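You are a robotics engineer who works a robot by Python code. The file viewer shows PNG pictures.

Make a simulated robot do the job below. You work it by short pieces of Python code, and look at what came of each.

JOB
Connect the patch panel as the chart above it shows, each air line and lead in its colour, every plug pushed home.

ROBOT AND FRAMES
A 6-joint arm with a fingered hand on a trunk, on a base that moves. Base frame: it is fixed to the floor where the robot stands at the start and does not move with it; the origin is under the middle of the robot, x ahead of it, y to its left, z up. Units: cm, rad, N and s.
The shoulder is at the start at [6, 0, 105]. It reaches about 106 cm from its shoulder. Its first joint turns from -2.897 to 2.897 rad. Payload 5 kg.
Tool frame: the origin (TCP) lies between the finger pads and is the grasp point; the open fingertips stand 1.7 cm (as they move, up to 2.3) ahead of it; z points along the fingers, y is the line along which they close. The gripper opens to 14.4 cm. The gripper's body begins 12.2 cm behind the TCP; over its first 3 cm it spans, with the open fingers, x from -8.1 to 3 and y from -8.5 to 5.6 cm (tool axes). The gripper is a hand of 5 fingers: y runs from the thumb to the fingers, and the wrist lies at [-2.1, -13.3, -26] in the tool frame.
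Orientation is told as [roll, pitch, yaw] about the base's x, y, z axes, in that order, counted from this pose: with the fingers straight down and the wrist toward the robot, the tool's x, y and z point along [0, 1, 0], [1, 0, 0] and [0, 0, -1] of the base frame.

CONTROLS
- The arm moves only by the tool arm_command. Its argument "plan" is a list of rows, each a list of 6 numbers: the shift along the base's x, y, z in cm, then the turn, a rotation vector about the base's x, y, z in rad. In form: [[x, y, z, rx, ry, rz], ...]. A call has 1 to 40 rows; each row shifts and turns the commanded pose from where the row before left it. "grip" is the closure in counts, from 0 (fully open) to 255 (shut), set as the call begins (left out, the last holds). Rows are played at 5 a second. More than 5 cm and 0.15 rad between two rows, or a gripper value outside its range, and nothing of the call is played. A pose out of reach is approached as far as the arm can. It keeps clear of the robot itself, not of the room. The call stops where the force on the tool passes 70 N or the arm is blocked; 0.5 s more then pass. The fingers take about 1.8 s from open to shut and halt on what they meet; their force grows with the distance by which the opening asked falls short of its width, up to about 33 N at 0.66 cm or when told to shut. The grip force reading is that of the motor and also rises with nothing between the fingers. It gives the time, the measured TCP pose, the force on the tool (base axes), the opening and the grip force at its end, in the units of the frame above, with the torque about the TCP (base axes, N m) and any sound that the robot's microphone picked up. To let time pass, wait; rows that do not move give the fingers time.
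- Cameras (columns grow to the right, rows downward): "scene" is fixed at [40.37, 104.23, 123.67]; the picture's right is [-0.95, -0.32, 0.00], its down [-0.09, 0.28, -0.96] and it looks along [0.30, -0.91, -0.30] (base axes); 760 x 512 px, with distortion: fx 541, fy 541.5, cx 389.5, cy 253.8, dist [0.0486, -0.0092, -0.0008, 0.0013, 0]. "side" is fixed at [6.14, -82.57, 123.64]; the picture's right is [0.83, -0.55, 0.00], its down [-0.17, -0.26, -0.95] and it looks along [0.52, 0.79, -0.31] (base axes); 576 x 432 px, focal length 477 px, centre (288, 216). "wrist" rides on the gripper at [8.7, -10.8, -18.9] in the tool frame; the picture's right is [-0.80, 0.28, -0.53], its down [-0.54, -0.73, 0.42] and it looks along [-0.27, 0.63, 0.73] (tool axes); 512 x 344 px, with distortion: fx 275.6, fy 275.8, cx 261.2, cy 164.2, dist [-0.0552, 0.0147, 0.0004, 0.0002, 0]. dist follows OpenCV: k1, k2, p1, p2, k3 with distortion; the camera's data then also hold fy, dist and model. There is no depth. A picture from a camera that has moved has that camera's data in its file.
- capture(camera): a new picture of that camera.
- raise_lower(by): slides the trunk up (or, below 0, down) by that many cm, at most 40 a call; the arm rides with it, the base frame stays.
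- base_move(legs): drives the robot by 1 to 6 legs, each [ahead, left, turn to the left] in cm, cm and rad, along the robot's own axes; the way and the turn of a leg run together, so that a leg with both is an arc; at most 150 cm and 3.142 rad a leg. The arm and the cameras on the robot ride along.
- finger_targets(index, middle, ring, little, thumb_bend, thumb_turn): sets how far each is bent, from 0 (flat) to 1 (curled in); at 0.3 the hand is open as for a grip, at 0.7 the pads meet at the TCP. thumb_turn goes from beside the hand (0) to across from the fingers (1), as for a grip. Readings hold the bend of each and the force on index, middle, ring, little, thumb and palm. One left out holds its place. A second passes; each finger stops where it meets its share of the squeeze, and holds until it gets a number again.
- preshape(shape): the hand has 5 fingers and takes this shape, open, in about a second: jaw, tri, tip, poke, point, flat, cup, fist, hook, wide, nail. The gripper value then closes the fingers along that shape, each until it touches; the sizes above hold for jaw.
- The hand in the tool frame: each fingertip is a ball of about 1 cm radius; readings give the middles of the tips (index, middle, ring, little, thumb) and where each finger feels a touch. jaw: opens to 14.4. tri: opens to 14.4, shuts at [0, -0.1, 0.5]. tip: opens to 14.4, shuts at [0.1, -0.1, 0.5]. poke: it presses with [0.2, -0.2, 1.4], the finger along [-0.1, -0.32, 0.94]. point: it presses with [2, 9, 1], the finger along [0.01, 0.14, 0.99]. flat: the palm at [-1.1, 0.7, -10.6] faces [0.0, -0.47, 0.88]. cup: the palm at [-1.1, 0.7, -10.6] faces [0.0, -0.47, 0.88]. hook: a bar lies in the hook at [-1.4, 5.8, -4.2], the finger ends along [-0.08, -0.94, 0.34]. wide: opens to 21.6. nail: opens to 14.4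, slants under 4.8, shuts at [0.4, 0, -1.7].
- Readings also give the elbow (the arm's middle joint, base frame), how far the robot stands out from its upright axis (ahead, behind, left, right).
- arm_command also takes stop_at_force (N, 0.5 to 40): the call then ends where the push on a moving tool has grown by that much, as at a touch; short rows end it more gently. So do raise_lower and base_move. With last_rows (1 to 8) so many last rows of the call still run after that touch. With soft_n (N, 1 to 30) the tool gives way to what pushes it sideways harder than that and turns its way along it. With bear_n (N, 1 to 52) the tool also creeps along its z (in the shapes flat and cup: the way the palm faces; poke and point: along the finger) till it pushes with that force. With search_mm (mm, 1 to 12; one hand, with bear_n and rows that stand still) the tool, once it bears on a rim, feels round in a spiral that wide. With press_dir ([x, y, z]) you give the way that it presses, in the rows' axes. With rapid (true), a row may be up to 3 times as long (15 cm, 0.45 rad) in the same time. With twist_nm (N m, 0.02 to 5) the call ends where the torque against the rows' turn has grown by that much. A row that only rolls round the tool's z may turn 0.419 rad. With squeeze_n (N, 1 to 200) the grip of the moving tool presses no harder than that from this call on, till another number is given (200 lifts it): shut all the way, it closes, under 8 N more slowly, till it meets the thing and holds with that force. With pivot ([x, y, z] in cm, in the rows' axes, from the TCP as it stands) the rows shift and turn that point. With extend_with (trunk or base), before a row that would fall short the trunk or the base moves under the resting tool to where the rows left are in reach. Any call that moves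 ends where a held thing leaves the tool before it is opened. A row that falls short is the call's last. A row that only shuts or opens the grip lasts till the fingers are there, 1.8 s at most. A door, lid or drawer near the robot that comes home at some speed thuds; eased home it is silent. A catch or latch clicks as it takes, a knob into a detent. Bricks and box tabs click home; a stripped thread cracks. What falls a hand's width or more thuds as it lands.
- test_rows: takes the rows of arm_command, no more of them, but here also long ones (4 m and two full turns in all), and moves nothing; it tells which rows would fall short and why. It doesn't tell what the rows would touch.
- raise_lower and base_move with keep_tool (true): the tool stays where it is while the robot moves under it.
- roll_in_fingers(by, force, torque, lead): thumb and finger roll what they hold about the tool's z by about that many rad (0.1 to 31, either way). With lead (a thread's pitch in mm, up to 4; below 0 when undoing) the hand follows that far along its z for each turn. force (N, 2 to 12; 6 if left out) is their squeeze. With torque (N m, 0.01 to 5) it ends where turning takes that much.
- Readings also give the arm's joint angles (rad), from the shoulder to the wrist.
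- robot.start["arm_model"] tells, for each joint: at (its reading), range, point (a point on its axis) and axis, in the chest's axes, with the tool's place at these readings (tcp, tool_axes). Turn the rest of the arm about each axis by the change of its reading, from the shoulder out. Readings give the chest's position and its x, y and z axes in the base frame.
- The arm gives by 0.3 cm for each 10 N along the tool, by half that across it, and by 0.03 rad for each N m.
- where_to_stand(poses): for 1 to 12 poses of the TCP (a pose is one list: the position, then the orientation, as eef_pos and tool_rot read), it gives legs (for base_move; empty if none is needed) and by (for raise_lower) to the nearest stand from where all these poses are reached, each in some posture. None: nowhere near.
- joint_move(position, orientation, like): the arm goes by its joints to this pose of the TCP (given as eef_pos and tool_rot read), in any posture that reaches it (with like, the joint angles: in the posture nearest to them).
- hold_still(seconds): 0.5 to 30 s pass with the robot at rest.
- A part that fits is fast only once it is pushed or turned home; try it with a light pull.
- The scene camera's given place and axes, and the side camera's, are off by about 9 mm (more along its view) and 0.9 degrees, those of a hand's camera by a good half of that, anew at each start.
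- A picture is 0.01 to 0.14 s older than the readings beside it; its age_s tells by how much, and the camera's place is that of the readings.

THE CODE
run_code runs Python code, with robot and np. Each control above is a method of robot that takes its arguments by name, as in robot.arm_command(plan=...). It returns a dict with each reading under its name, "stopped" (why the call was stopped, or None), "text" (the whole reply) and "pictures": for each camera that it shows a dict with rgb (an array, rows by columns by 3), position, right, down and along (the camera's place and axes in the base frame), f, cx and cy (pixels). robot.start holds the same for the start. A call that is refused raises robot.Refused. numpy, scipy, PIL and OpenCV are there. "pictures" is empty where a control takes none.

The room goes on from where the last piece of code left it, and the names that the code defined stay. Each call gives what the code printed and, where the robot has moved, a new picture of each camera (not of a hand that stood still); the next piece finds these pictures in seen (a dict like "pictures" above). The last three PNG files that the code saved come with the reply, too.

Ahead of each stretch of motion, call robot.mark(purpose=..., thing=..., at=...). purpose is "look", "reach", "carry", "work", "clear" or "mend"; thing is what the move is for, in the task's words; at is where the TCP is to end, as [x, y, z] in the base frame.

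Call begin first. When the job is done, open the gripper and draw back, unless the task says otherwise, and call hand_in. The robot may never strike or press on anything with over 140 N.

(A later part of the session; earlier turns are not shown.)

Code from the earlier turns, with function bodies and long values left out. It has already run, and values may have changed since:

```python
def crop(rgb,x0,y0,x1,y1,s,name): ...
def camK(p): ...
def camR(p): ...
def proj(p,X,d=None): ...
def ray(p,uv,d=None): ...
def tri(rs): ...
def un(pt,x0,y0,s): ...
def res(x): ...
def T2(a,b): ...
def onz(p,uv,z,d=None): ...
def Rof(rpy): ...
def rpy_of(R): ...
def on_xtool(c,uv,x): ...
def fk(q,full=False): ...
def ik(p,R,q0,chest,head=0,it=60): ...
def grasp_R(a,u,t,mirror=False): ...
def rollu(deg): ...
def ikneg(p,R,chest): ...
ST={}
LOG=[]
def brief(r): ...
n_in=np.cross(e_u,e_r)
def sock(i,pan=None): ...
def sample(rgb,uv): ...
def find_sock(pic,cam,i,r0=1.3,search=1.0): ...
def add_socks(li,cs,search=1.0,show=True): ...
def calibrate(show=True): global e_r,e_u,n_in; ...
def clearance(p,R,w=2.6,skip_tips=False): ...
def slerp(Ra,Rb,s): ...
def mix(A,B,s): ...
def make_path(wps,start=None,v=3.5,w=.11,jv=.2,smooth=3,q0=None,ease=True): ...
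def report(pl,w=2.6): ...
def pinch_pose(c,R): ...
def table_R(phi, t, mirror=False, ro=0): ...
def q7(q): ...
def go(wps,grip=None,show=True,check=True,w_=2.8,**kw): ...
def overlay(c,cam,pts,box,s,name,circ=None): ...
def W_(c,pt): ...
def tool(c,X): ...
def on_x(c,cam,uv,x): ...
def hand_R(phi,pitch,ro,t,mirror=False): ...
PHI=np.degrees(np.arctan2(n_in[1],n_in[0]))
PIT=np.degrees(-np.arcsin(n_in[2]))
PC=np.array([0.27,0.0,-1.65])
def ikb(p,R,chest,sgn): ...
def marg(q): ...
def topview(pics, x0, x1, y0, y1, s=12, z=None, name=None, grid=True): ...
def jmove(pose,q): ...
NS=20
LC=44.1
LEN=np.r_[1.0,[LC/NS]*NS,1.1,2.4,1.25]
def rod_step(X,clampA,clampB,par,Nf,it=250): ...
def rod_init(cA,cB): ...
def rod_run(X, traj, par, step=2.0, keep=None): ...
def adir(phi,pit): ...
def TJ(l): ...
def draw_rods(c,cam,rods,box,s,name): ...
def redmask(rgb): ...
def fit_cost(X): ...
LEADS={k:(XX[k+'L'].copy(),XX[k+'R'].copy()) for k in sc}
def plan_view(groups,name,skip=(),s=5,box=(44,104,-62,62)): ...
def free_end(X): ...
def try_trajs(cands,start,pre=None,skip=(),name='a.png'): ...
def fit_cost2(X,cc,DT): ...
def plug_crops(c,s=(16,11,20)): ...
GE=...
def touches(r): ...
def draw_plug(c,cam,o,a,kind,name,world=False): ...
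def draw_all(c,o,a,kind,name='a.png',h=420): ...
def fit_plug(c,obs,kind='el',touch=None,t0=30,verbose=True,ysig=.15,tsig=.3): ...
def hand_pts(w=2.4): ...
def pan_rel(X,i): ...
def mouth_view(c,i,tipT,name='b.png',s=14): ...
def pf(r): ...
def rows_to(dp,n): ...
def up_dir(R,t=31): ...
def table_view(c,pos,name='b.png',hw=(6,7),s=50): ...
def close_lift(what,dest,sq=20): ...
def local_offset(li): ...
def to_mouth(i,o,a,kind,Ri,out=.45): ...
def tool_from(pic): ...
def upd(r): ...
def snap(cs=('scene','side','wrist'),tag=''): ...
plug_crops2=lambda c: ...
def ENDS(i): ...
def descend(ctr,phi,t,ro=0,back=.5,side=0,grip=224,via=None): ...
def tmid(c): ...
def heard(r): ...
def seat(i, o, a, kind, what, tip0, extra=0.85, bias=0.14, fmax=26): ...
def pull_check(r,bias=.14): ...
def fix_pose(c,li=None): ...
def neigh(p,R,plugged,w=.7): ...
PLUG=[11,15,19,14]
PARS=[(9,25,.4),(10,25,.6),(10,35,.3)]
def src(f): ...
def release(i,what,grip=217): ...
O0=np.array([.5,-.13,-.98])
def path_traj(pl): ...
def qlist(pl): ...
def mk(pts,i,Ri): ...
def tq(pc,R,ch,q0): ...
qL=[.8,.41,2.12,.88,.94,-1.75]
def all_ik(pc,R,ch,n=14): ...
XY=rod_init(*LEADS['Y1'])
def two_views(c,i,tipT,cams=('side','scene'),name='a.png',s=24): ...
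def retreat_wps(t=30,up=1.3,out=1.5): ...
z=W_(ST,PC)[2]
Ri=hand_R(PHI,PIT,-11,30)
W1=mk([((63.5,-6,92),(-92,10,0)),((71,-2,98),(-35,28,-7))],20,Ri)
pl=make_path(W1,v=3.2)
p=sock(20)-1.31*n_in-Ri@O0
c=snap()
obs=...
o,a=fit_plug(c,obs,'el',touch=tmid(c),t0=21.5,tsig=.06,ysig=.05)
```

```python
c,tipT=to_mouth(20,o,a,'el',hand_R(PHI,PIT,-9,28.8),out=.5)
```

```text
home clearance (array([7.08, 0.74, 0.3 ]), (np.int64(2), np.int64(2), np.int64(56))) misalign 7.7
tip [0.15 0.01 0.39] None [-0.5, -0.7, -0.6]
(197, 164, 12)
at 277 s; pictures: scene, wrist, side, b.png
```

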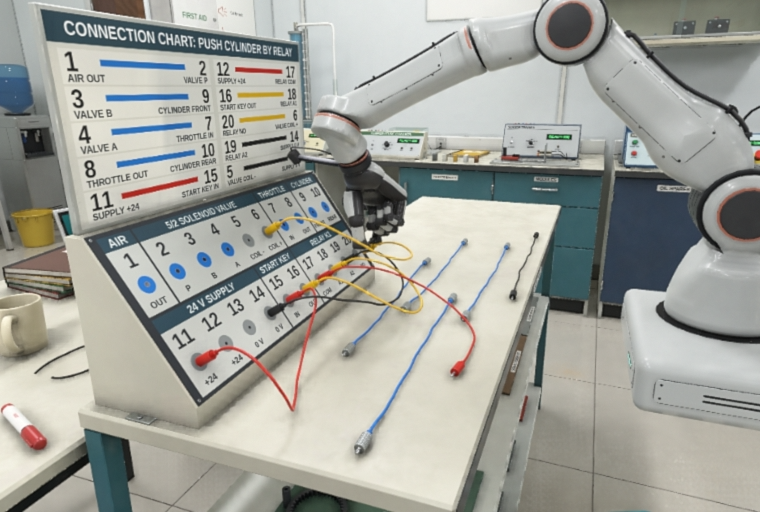

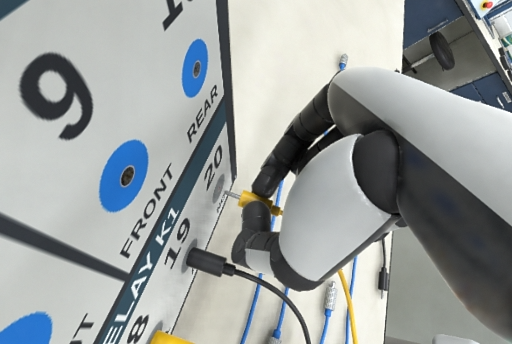

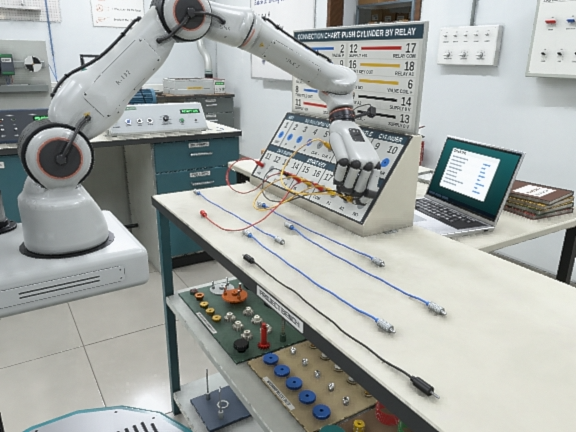

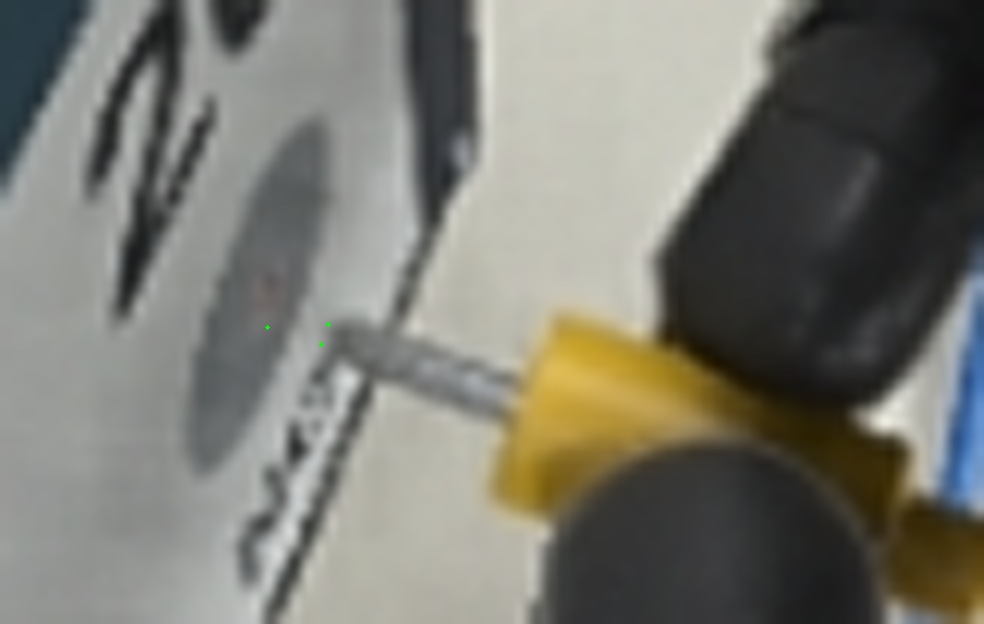

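```python
ok,r=seat(20,o,a,'el',"yellow lead",[-.06,0,.52])
if ok:r=pull_check(r)
c=snap();mouth_view(c,20,tipT,s=12)
topview([(c['side'],'side'),(c['scene'],'scene')],47,84,-30,60,s=11,z=82.6,name='a.png');
```

```text
entered: tip [ 0.04  0.19 -0.39] F [ 0.77 -0.4   3.36] None
t 281.4 p [82.55, 2.44, 88.5] rot [-0.111, 0.129, -1.687] F [-15.7, -2.1, 10.0] w 0.29 ff [33.8, 0.0, 0.0, 0.0, 31.7, 0.1] stop None
   > mean force: [-15.38, -1.95, 11.03]
   > touch: [[0.31, 0.55, -1.02], -, -, -, [0.23, -0.71, -1.09]]
   > joints allow a turn about the tool's z of: [0.698, -1.222]
   > heard: snap
centre [-0.01  0.22  0.82] F [ 2.33  0.24 18.88]
pull [ 1.    1.29 -2.22] []
(197, 164, 12)
at 283 s; pictures: scene, wrist, side, b.png, a.png
```

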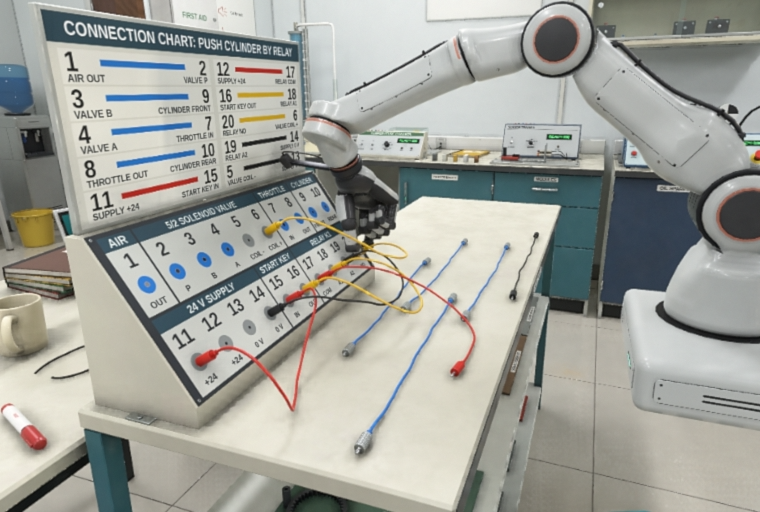

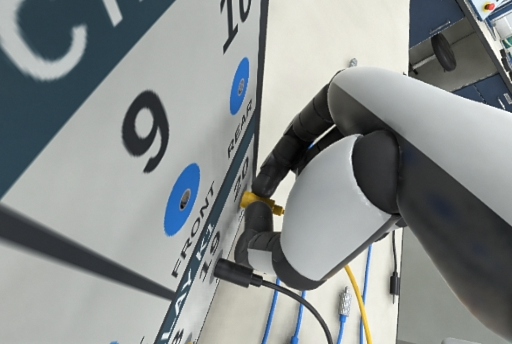

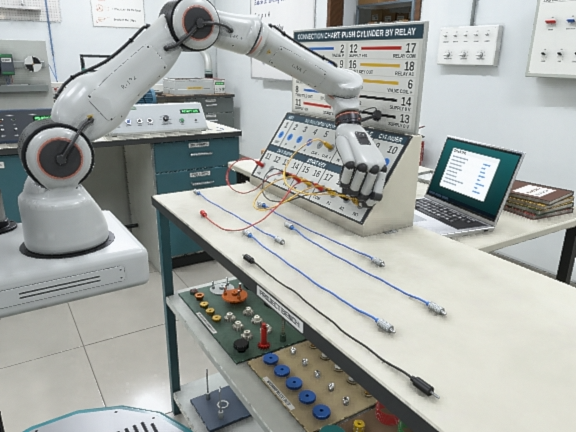

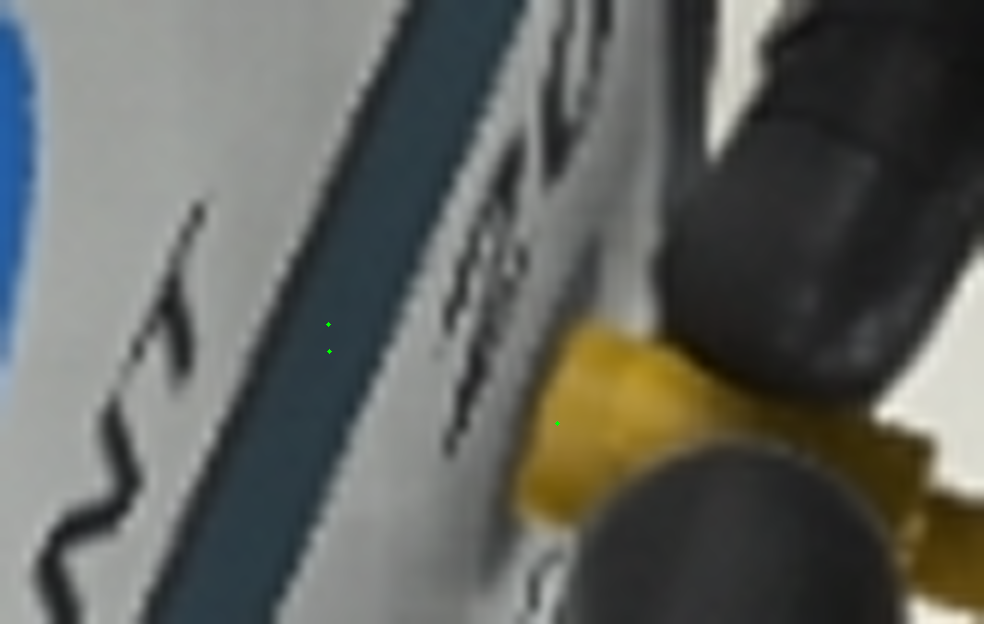

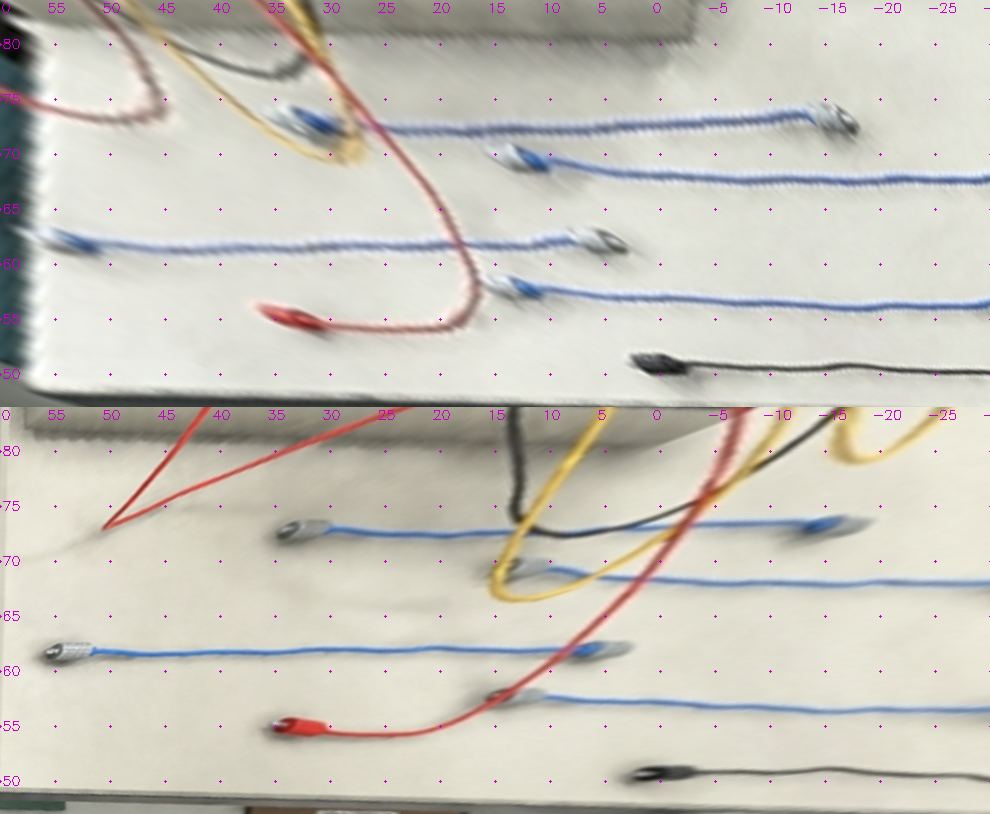

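```python
PLUG.append(20)
def loop(i,j,par=PARS[0]):
    A,B=sock(i)-1.35*n_in,sock(j)-1.35*n_in
    cA=np.array([A-1.15*n_in,A-2.15*n_in])
    Ls=np.cumsum(LEN[::-1][:3]);tipB=B+(Ls[1]-1.15-LEN[-3]*0)*n_in*0
    cB=np.array([B-2.15*n_in,B-1.15*n_in,B-1.15*n_in+LEN[-2]*n_in,B-1.15*n_in+(LEN[-2]+LEN[-1])*n_in])
    n=len(LEN)+1;s=np.linspace(0,1,n-4)[:,None];d=np.linalg.norm(A-B);h=np.sqrt(max(44**2-d*d,1))/2*.9
    mid=cA[1]*(1-s)+cB[0]*s+np.sin(np.pi*s)*h*np.array([-1,0,0.])
    X=np.vstack([cA[0],mid,cB[1:]])
    for _ in range(4):X,_n=rod_step(X,cA,cB,par,np.zeros(n),it=600)
    return X
print(LEN)
LOOPS={k:loop(*k) for k in [(6,20),(16,18),(14,19)]}
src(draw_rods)
for k,X in LOOPS.items():print(k,X[::3].round(0).tolist())
```

```text
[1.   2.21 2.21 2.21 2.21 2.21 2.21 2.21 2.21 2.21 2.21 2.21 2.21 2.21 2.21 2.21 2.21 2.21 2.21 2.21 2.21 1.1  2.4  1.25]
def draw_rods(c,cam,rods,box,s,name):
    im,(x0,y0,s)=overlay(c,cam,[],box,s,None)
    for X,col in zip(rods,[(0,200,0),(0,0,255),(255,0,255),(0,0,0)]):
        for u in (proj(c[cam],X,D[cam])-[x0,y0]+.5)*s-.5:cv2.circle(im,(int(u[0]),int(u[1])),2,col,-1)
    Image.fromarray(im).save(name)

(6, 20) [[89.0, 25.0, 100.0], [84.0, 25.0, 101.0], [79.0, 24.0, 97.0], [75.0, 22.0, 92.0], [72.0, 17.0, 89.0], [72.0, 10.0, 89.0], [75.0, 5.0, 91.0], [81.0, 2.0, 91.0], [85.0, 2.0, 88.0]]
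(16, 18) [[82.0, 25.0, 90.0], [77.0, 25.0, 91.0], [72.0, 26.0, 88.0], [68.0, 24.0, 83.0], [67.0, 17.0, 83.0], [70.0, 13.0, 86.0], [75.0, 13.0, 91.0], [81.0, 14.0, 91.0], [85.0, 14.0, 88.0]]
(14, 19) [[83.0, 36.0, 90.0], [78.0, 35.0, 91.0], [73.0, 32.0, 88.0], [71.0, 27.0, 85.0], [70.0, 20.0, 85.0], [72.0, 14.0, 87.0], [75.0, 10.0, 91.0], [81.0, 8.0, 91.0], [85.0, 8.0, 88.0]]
at 283 s; pictures: none, as the robot has not moved
```

```python
draw_rods(c,'scene',list(LOOPS.values()),(240,190,480,340),4,'b.png')
XB=rod_init(LEADS['B2'][1],LEADS['B2'][0])
PARS0=list(PARS);PARS[:]=[(9,25,.4),(12,20,.6),(11,45,.3)]
s0=[((68.2,-35.6,82.75),-91,0),((68.2,-35.6,85),-91,0)]
E8=ENDS(8)
cands=[s0+[((66,-36,100),-90,-15),((63,-30,120),-80,-40),((62,-20,129),-60,-40),((70,-4,122),-25,0),((79,10,110),-8,28)]+E8,
 s0+[((66,-34,100),-90,-15),((62,-26,120),-80,-40),((62,-16,131),-60,-45),((70,-2,124),-25,0),((79,10,110),-8,28)]+E8,
 s0+[((66,-34,100),-90,-15),((64,-28,116),-70,-25),((70,-18,122),-45,-20),((77,-2,116),-20,10),((81,10,108),-8,28)]+E8,
 s0+[((64,-36,100),-95,-15),((56,-28,116),-110,-25),((52,-12,122),-70,-20),((64,4,118),-25,10),((79,11,109),-8,28)]+E8]
try_trajs(cands,XB,skip=('Y2','R2','Y1','B2'))
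```

```text
[ 65.75  -3.42  82.7  -90.63] [ 65.73  -2.14  82.74 -94.16] [ 65.89  -2.51  82.66 -90.61] 
[ 64.81  -1.64  82.7  -91.76] [ 64.44  -2.14  82.75 -97.81] [ 64.57  -1.94  82.66 -94.45] 
[ 68.4    0.99  82.7  -70.05] [ 67.94   6.66  82.68 -86.65] [ 67.38   5.51  82.66 -88.95] 
[ 66.25   2.52  82.7  -83.51] [ 67.03   5.97  82.69 -89.29] [ 66.82   4.61  82.66 -88.74]
at 283 s; pictures: b.png, a.png
```

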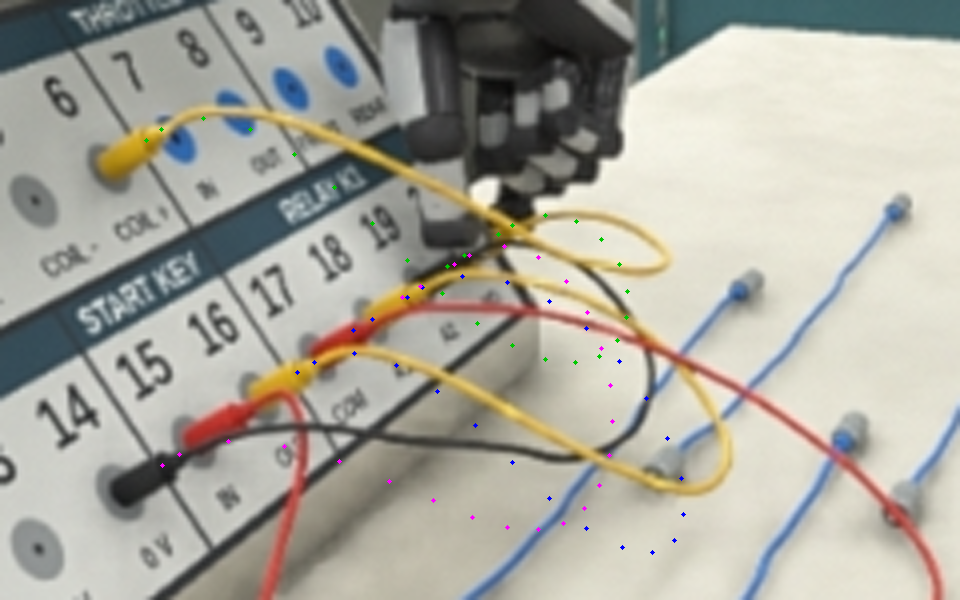

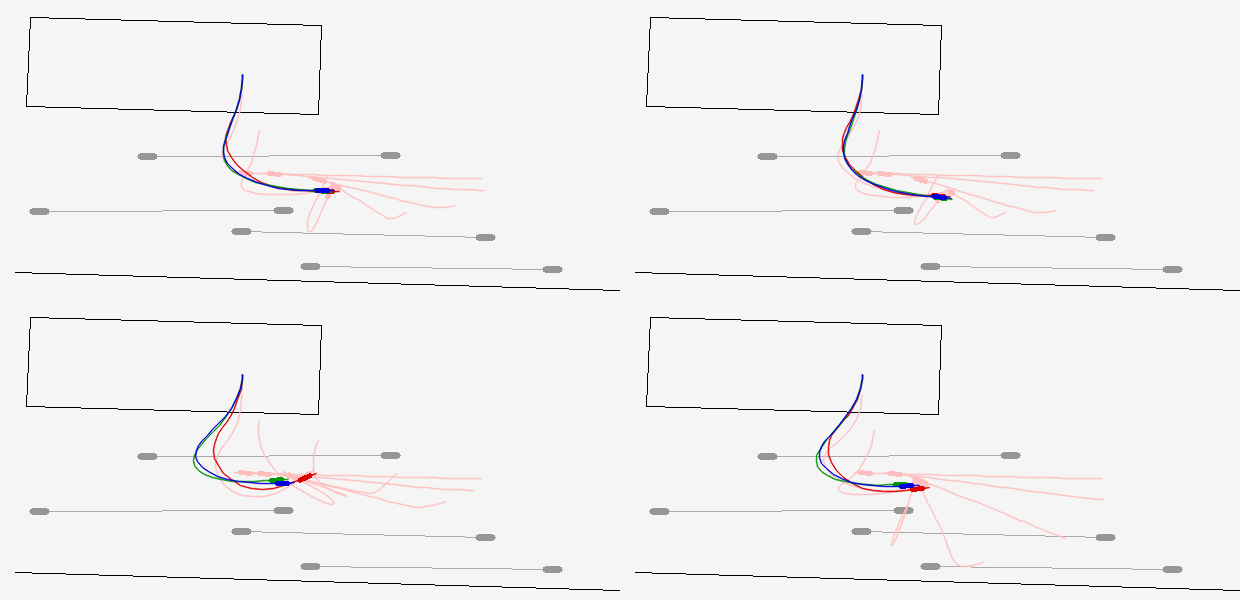

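```python
L1={Lg:[loop(*k,par=(Lg,25,.4)) for k in [(6,20),(16,18),(14,19)]] for Lg in (11,13)}
draw_rods(c,'scene',L1[11],(240,190,480,340),4,'a.png');draw_rods(c,'scene',L1[13],(240,190,480,340),4,'b.png');draw_rods(c,'side',L1[13],(230,130,380,230),6,'c.png')
```

```text
at 283 s; pictures: a.png, b.png, c.png
```

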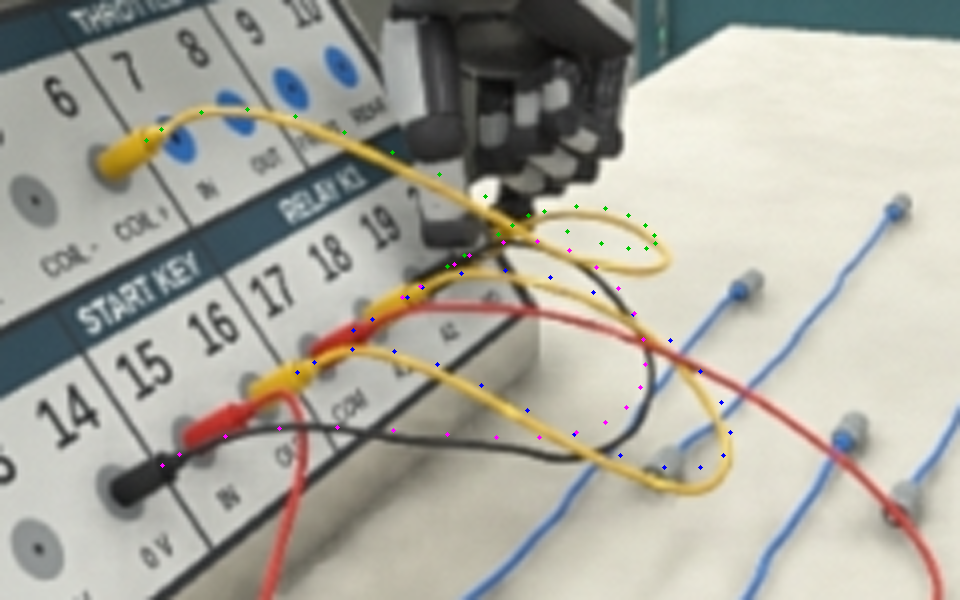

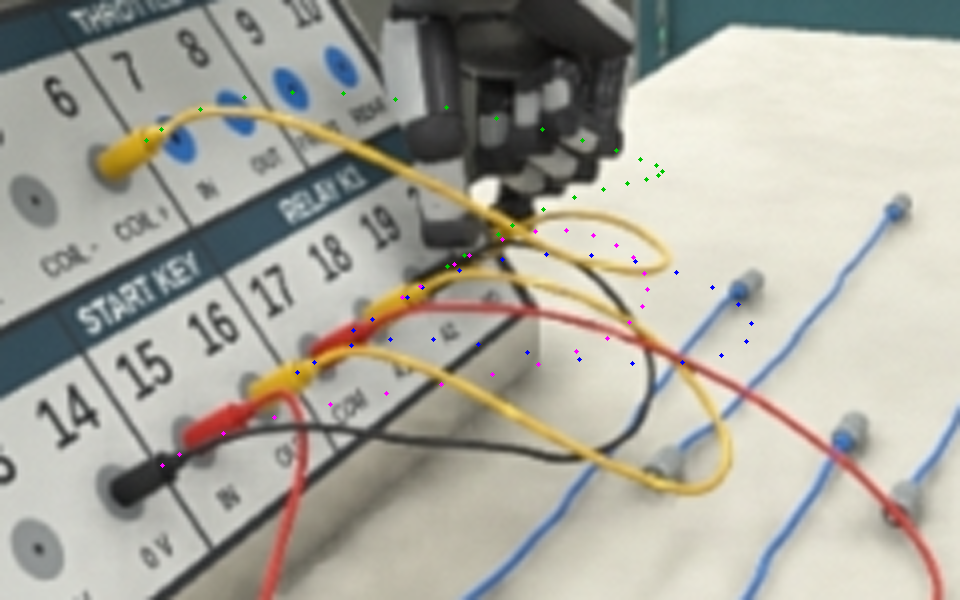

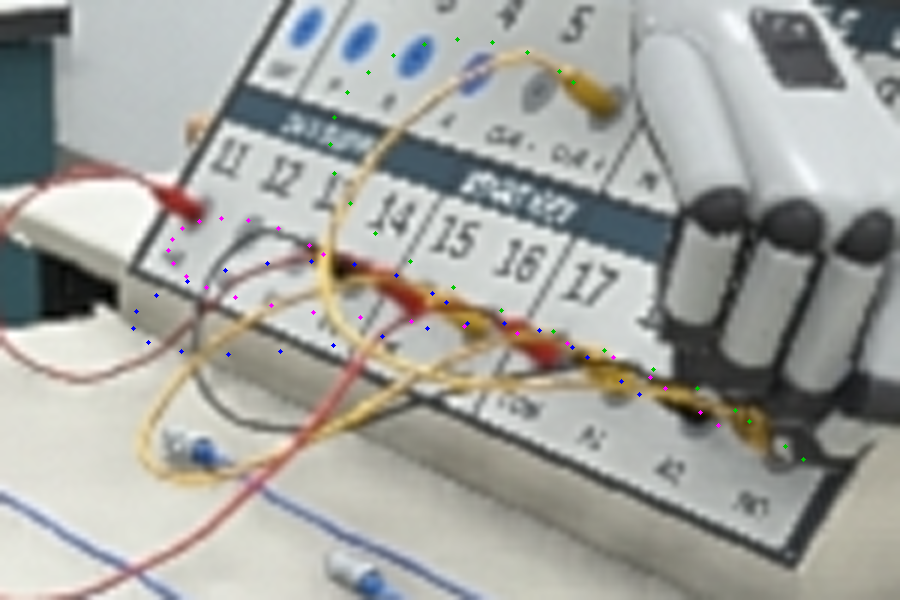

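```python
PARS[:]=[(10.7,25,.5),(12.5,20,.6),(11,45,.35)]
LOOPS={k:loop(*k) for k in [(6,20),(16,18),(14,19)]}
cands=[s0+[((68,-37,98),-80,-10),((71,-38,114),-50,-20),((77,-28,125),-15,-20),((81,-8,120),0,5),((82,8,109),0,28)]+E8,
 s0+[((67,-39,98),-80,-10),((68,-42,114),-55,-20),((74,-34,126),-20,-25),((80,-12,122),0,0),((82,8,109),0,28)]+E8,
 s0+[((67,-40,98),-85,-10),((65,-45,114),-75,-25),((66,-36,128),-55,-35),((74,-14,124),-25,-5),((81,8,110),-5,28)]+E8,
 s0+[((67,-42,95),-85,-5),((68,-50,108),-65,-10),((76,-42,118),-20,-10),((82,-16,118),10,5),((82,7,108),5,28)]+E8]
try_trajs(cands,XB,skip=('Y2','R2','Y1','B2'))
```

```text
[ 67.53  -6.09  82.71 -87.2 ] [ 66.88  -5.81  82.69 -90.51] [ 68.32  -6.82  82.66 -86.02] 
[ 66.93 -11.17  82.7  -98.  ] [ 66.3  -11.44  82.7  -96.09] [ 66.93 -11.14  82.66 -97.22] 
[  66.49  -13.89   82.7  -106.35] [ 66.41 -13.79  82.7  -98.04] [  66.56  -13.87   82.66 -103.04] 
[ 71.31 -13.77  82.7  -90.39] [ 67.17 -10.77  82.7  -92.73] [ 70.02 -12.82  82.66 -91.43]
at 283 s; pictures: a.png
```

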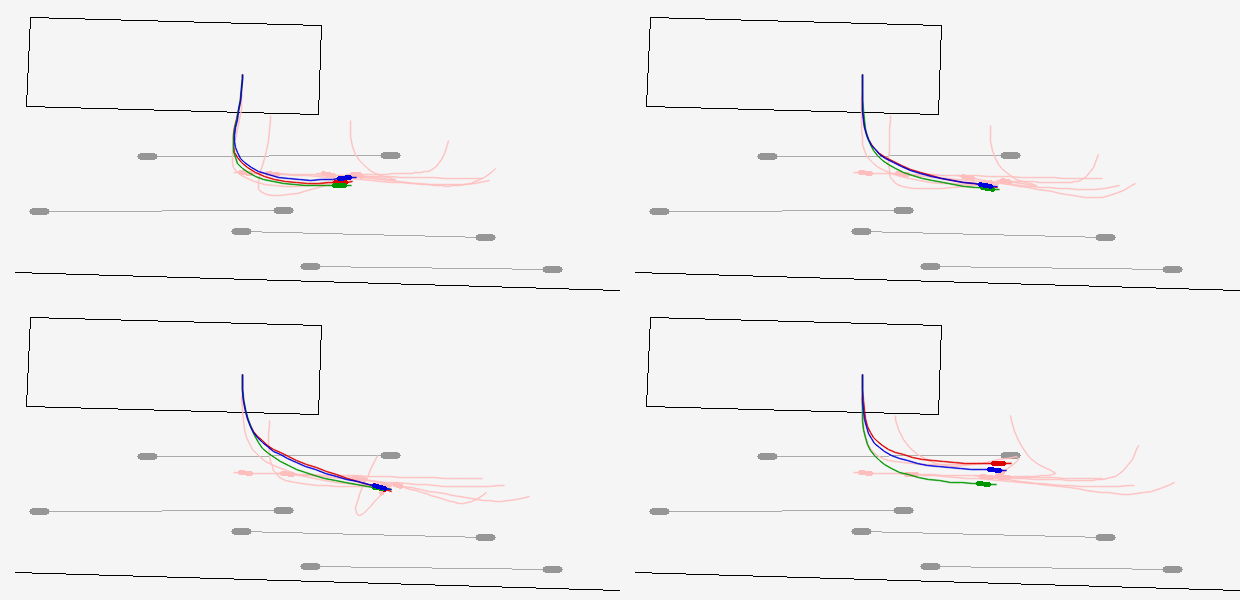

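```python
tgt=np.array([68.2,-35.1,82.72]);Rg=table_R(-91,27,ro=0)
wps=retreat_wps()+[pinch_pose([73,-12,97],hand_R(-40,22,-5,28)),pinch_pose(tgt+[0,1.5,7],Rg),pinch_pose(tgt+[0,0,1.6],Rg)]
pl=make_path(wps);report(pl,2)
qg=pl['Q'][-1];st=pinch_pose(tgt+[0,0,2.5],Rg)
Ri=hand_R(PHI,PIT,41,28)
def mk(pts,i,Ri,t=27):return [pinch_pose(p,hand_R(*h,t)) for p,h in pts]+[pinch_pose(sock(i)-5.2*n_in,Ri)]
Ws=[mk([((65.5,-40,98),(-82,-10,0)),((65,-44,115),(-62,-22,0)),((70,-35,128),(-30,-28,5)),((77,-12,123),(-10,-3,20)),((81.5,9,110),(-3,28,38))],8,Ri),
    mk([((64.5,-41,98),(-85,-10,0)),((62,-45,116),(-70,-25,0)),((66,-35,130),(-40,-32,5)),((76,-11,123),(-15,-3,20)),((81.5,9,110),(-3,28,38))],8,Ri)]
pls=[make_path(w,start=st,q0=qg,v=3.6) for w in Ws]
for p_ in pls:report(p_,1)
try_trajs([s0[:1]+path_traj(p_)+E8[1:] for p_ in pls],XB,skip=('Y2','R2','Y1','B2'))
```

```text
rows 19 ikerr 0.0001 clear(table,panel,chart) [1.32 0.4  0.07] 
 qmin [ 0.03  0.55  0.84 -1.32  1.6   1.25] qmax [ 0.52  1.14  1.43 -1.    2.01  2.27] end [ 0.52  1.14  0.84 -1.3   1.98  2.27]
rows 31 ikerr 0.0000 clear(table,panel,chart) [2.22 3.98 4.28] 
 qmin [-0.35  0.05  0.84 -1.81  1.03  1.2 ] qmax [ 0.59  1.12  1.69 -1.31  1.99  2.35] end [-0.35  0.76  1.26 -1.81  1.88  1.2 ]
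rows 32 ikerr 0.0000 clear(table,panel,chart) [2.22 3.98 4.28] 
 qmin [-0.35  0.04  0.84 -1.81  1.21  1.2 ] qmax [ 0.6   1.12  1.7  -1.31  1.99  2.4 ] end [-0.35  0.76  1.26 -1.81  1.88  1.2 ]
[ 66.25 -10.97  82.7  -99.9 ] [ 66.07 -10.7   82.7  -96.09] [ 66.29 -10.91  82.66 -99.39] 
[  65.47  -12.86   82.71 -108.13] [ 65.61 -13.04  82.7  -99.35] [  65.59  -12.96   82.66 -104.88]
at 283 s; pictures: a.png
```

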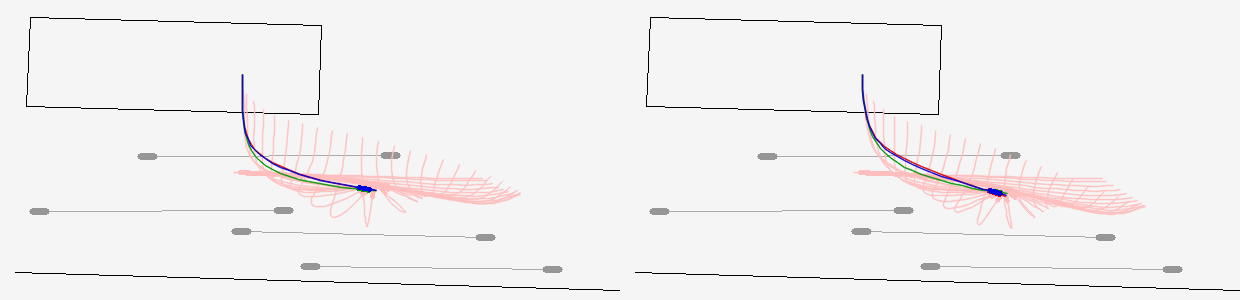

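```python
r=release(20,"yellow lead",221)
wps=retreat_wps(up=1.2,out=1.7)+[pinch_pose([73,-12,97],hand_R(-40,22,-5,28)),pinch_pose(tgt+[0,1.5,7],Rg),pinch_pose(tgt+[0,0,1.6],Rg)]
robot.mark(purpose="reach",thing="blue air line",at=[float(x) for x in pinch_pose(tgt+[0,0,.4],Rg)[0]])
r=go(wps,w_=2)
c=snap();table_view(c,tgt);_=overlay(c,'wrist',[],(204,164,300,232),11,'a.png')
```

```text
open 2.02 [0.0, 0.0, 0.1, 0.0, 0.0, 0.0] [0.1, -0.7, 0.3]
rows 19 ikerr 0.0001 clear(table,panel,chart) [1.32 0.41 0.1 ] 
 qmin [ 0.03  0.55  0.83 -1.32  1.6   1.25] qmax [ 0.52  1.14  1.43 -1.    2.01  2.27] end [ 0.52  1.14  0.83 -1.3   1.98  2.27]
test: every row is in reach
fingertips at the last pose, as now bent (base frame): [[65.9, -35.1, 84.3], [68.7, -31.4, 88.3], [69.0, -28.6, 88.5], [69.3, -26.9, 88.4], [70.1, -35.1, 84.5]]
t 289.5 p [68.03, -35.51, 82.87] rot [0.473, 0.001, 3.121] F [0.5, -0.4, -0.4] w 2.03 ff [0.0, 0.0, 0.0, 0.0, 0.0, 0.1] stop None
   > joints allow a turn about the tool's z of: [1.047, -2.618]
   miss [-0.09 -0.13  0.23] [-0.06  0.08 -0.03] q [ 0.52  1.12  0.85 -1.3   1.98  2.28]
at 290 s; pictures: scene, wrist, side, b.png, a.png
```

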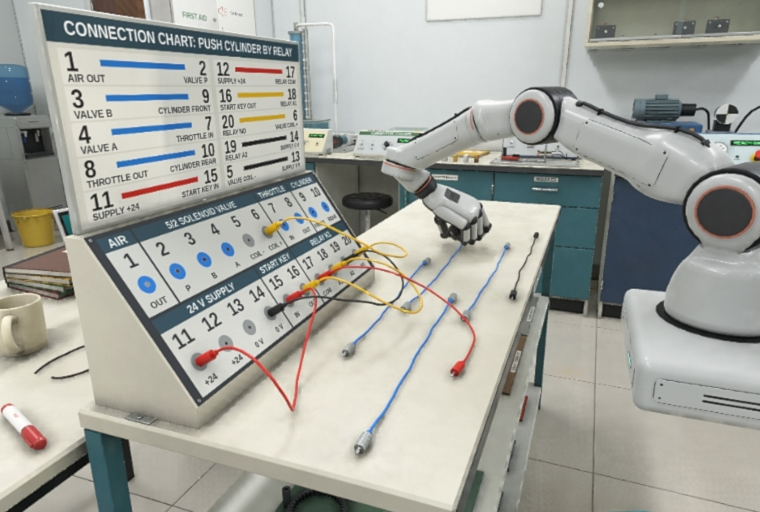

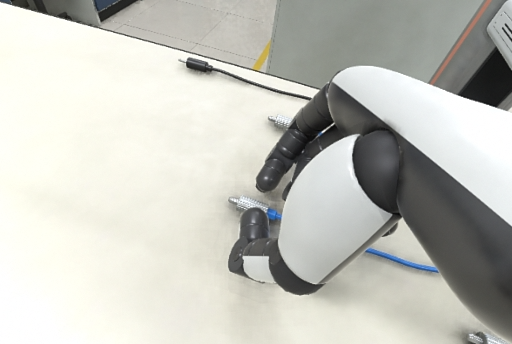

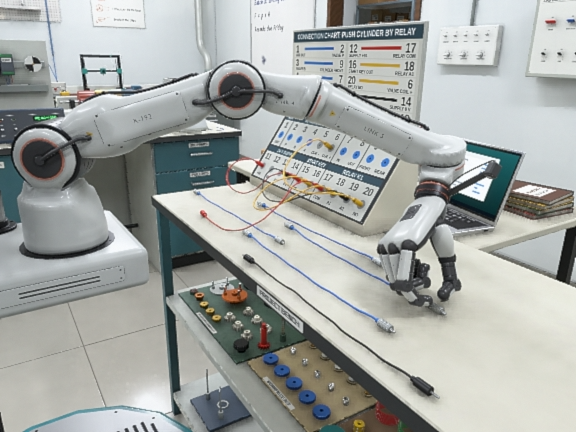

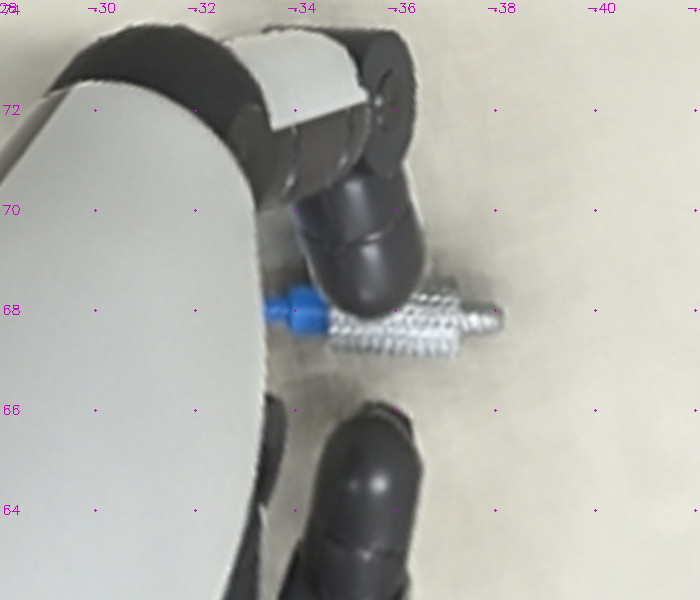

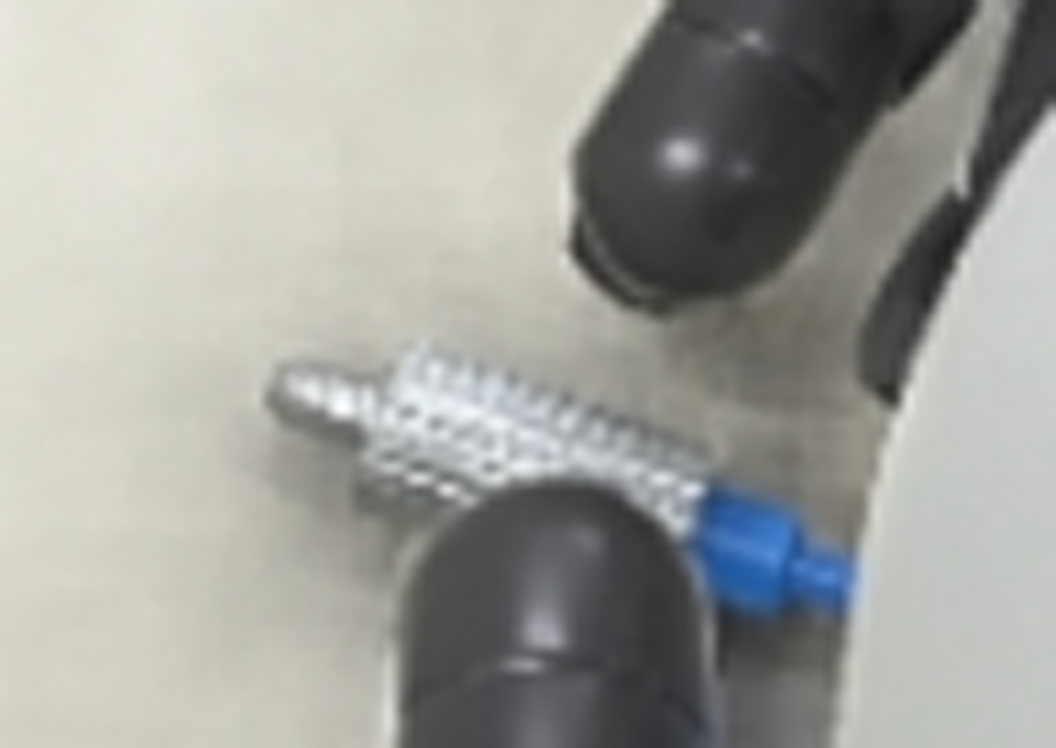

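```python
GE['air']=dict(tip=2.22,front=1.3,rear=-1.3,rel=-2.13,r=.71,rp=.3,rr=.44)
ST['p'][2]-=.15
r=descend([67.97,-35.99],-93,27,ro=0,back=.55,grip=None)
z=W_(ST,PC)[2]
if z<83.35:
    ok=close_lift("blue air line",sock(8));print(ok)
c=snap();plug_crops(c)
```

```text
down [0.09 0.12 0.02] [0.0, 0.1, -0.6] [0.1, 0.0, 0.0, 0.0, 0.1, 0.0] None
bear [ 68.05 -35.33  83.07] [0.6, 0.4, 3.9] [0.4, 0.0, 0.1, 0.1, 3.4, 0.0] [[-0.33, 1.37, -0.69], None, None, None, [-0.31, -1.96, -0.56]]
shut 0.96 [3.7, 0.1, 0.0, 0.0, 5.2, 0.0] [[0.36, 0.55, -1.38], None, None, None, [0.07, -1.08, -1.46]] [ 68.08 -35.26  83.07]
lift 0.66 [6.6, 0.1, 0.0, 0.0, 6.5, 0.0] [[0.24, 0.49, -1.1], None, None, None, [0.28, -0.7, -1.29]] None
True
{'scene': (436, 211, 16), 'wrist': (204, 164, 11), 'side': (419, 283, 20)}
at 294 s; pictures: scene, wrist, side, a.png, b.png, c.png
```

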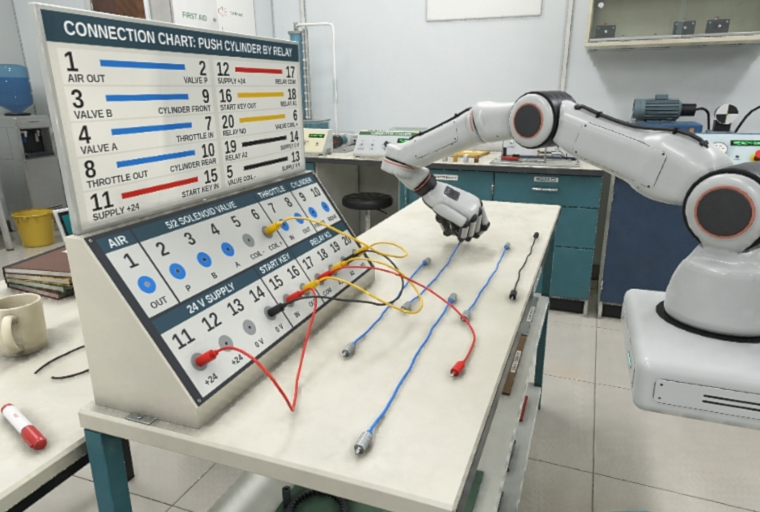

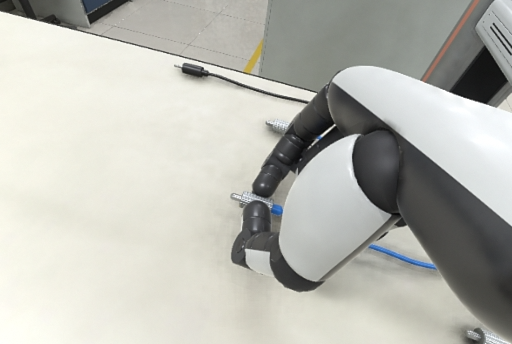

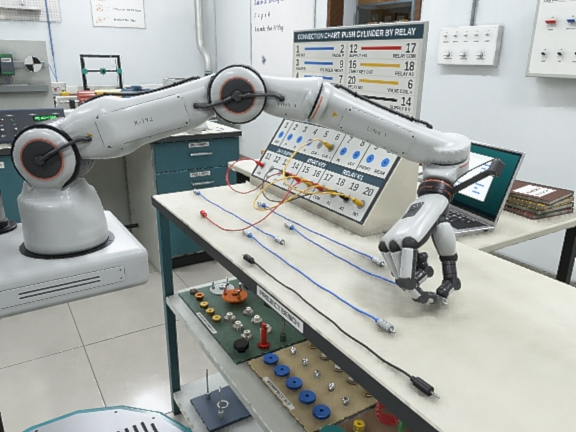

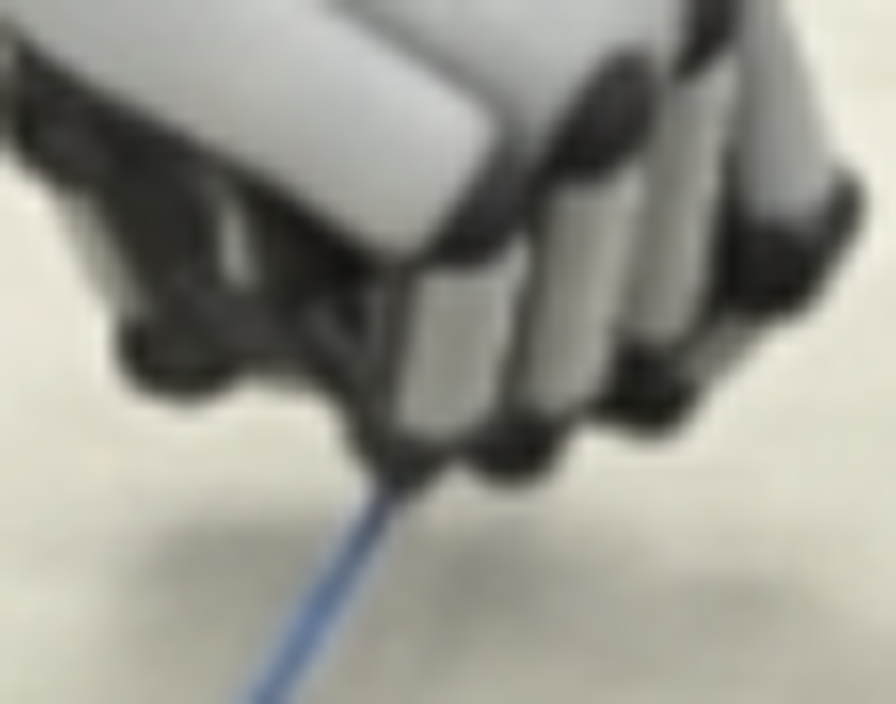

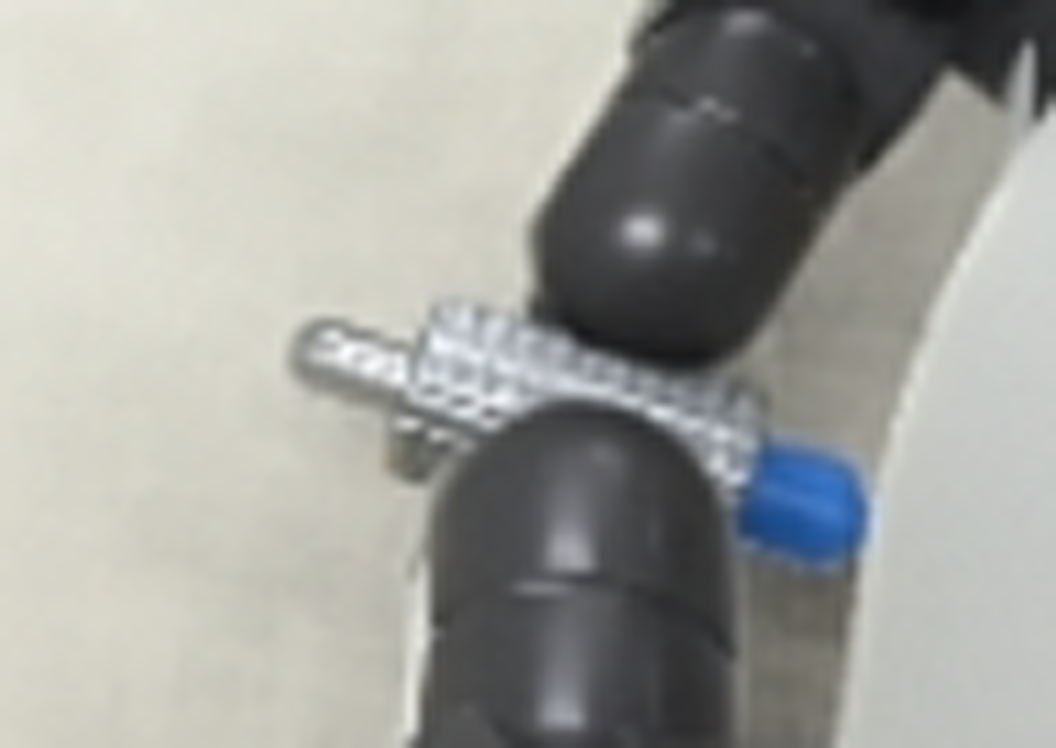

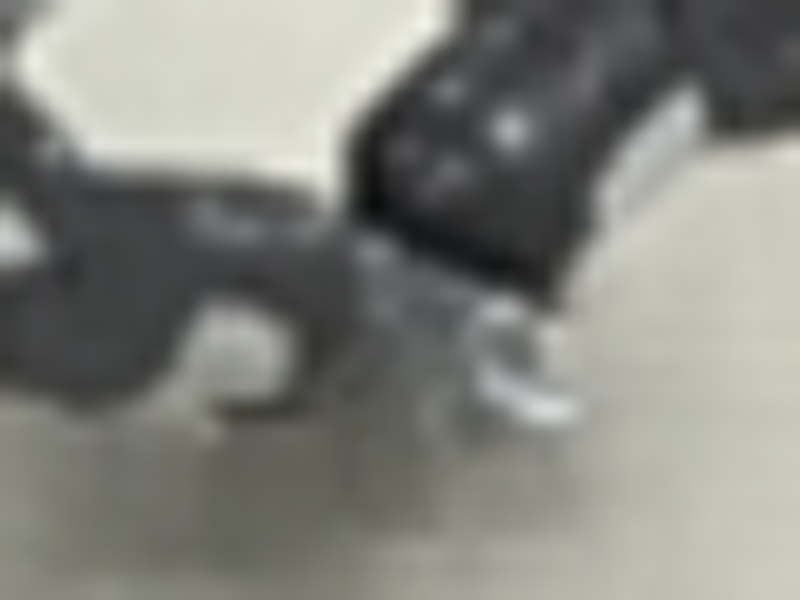

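```python
def sim_torque(X,pl,par,pre):
    tr=TJ(pre+path_traj(pl));keep=[];X=rod_run(X,tr,par,step=1.5,keep=keep);out=[]
    EI=par[0]**3;kb=2*EI/(LC/NS)
    for Xk,(p,R) in zip(keep[len(pre)-1:],pl['poses']):
        d=np.diff(Xk,axis=0);t=d/np.linalg.norm(d,axis=1)[:,None]
        M0=kb*np.cross(t[0],t[1]);M1=kb/2*np.cross(t[1],t[2]);M=M0+(M0-M1)*1.7/2.2
        out.append(M@R)
    return np.array(out),X
# reference: the last yellow carry to 6
Ri6=hand_R(PHI,PIT,40,30);Wr=mk([((63.5,6,93),(80,12,-14)),((62,18,105),(62,25,-15)),((68,26,110),(30,33,8)),((79,25.5,108),(5,35,35))],6,Ri6,30)
plr=make_path(Wr,start=pinch_pose([65.4,2.5,85],table_R(85,27)),q0=np.array(qL))
M,_=sim_torque(XY,plr,PARS[0],[((65.4,3,82.75),89,0)]);print('ref',M[:,1].round(0),M[:,2].round(0))
Ws=[mk([((64.5,-41,98),(-85,-10,0)),((62,-45,116),(-70,-25,0)),((66,-35,130),(-40,-32,5)),((76,-11,123),(-15,-3,20)),((81.5,9,110),(-3,28,38))],8,Ri),
    mk([((64.5,-40,98),(-85,-25,0)),((62,-42,116),(-72,-48,0)),((65,-30,131),(-45,-58,5)),((75,-9,124),(-18,-20,25)),((81.5,9,110),(-3,22,40))],8,Ri)]
pls=[make_path(w,v=3.6) for w in Ws]
for p_ in pls:
    report(p_,1);M,X=sim_torque(XB,p_,PARS[0],s0[:1]);print(M[:,1].round(0),M[:,2].round(0),free_end(X))
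```

```text
ref [ 84. 108. 138. 161. 181. 199. 214. 233. 246. 248. 265. 271. 287. 313. 335. 366. 382. 396. 424. 438. 442. 446. 434. 408. 383. 377.] [ -30.  -32.  -40.  -50.  -62.  -73.  -84. -103. -116. -124. -135. -145. -143. -149. -152. -156. -123.  -95.  -67.  -29.   18.   58.   90.  103.  112.  113.]
rows 32 ikerr 0.0000 clear(table,panel,chart) [2.03 3.98 4.28] 
 qmin [-0.36  0.04  0.8  -1.81  1.22  1.2 ] qmax [ 0.6   1.15  1.7  -1.32  2.04  2.4 ] end [-0.36  0.76  1.25 -1.81  1.88  1.2 ]
[ 84. 108. 137. 158. 177. 191. 199. 197. 216. 223. 232. 245. 256. 270. 284. 283. 277. 282. 269. 266. 266. 260. 251. 267. 274. 288. 289. 303. 296. 295. 289.
 283. 280.] [  8.  15.  25.  32.  39.  46.  51.  57.  55.  65.  70.  75.  76.  73.  79.  66.  54.  41.  27.  32.  62.  80. 132. 151. 164. 185. 194. 201. 195. 199. 192.
 190. 190.] [ 65.7  -13.05  82.69 -97.3 ]
rows 32 ikerr 0.0494 clear(table,panel,chart) [2.03 3.98 4.28] 
 qmin [-0.36 -0.01  0.8  -2.05  1.4   1.2 ] qmax [ 0.53  1.15  1.95 -1.32  2.04  3.  ] end [-0.36  0.76  1.25 -1.81  1.88  1.2 ]
[ 84.  96. 106. 111. 114. 113. 115. 114. 116. 114. 118. 123. 129. 140. 146. 162. 180. 195. 206. 219. 228. 200. 215. 165. 217. 229. 229. 231. 228. 235. 230.
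 231. 227.] [  8.  14.  25.  32.  35.  39.  49.  51.  51.  57.  60.  60.  59.  56.  66.  59.  51.  40.  30.  29.  34.  41. 122. 164. 181. 199. 212. 210. 216. 216. 218.
 220. 208.] [ 66.11  -9.82  82.71 -92.53]
at 294 s; pictures: none, as the robot has not moved
```

```python
r=go(Ws[0],v=3.6,w_=1)
c=snap();add_socks(len(LOG)-1,['wrist']);fix_pose(c);plug_crops(c)
```

```text
rows 32 ikerr 0.0000 clear(table,panel,chart) [2.03 3.98 4.28] 
 qmin [-0.36  0.04  0.8  -1.81  1.22  1.2 ] qmax [ 0.6   1.15  1.7  -1.32  2.04  2.4 ] end [-0.36  0.76  1.25 -1.81  1.88  1.2 ]
test: every row is in reach
fingertips at the last pose, as now bent (base frame): [[87.5, 12.7, 102.2], [85.5, 17.2, 107.2], [83.1, 17.4, 108.3], [81.6, 17.4, 109.2], [86.4, 14.8, 100.9]]
t 301.2 p [86.48, 12.58, 100.3] rot [-0.263, -0.566, -1.136] F [-0.1, -0.1, -0.5] w 0.47 ff [8.3, 0.1, 0.0, 0.0, 8.2, 0.1] stop None
   > touch: [[0.32, 0.43, -1.08], -, -, -, [0.21, -0.73, -1.18]]
   > joints allow a turn about the tool's z of: [0.698, -2.793]
   miss [-0.06  0.12 -0.02] [ 0.08  0.03 -0.27] q [-0.35  0.76  1.25 -1.81  1.88  1.2 ]
75 wrist 6:(-0.05,-0.01,r1.27) 7:(-0.05,-0.01,r1.26) 8:(-0.03,-0.02,r1.27)
pose fix [0.04 0.01 0.  ] [ 0.01 -0.    0.02] cost 0.2 n 3
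{'scene': (287, 185, 16), 'wrist': (204, 164, 11), 'side': (325, 131, 20)}
at 301 s; pictures: scene, wrist, side, a.png, b.png, c.png
```

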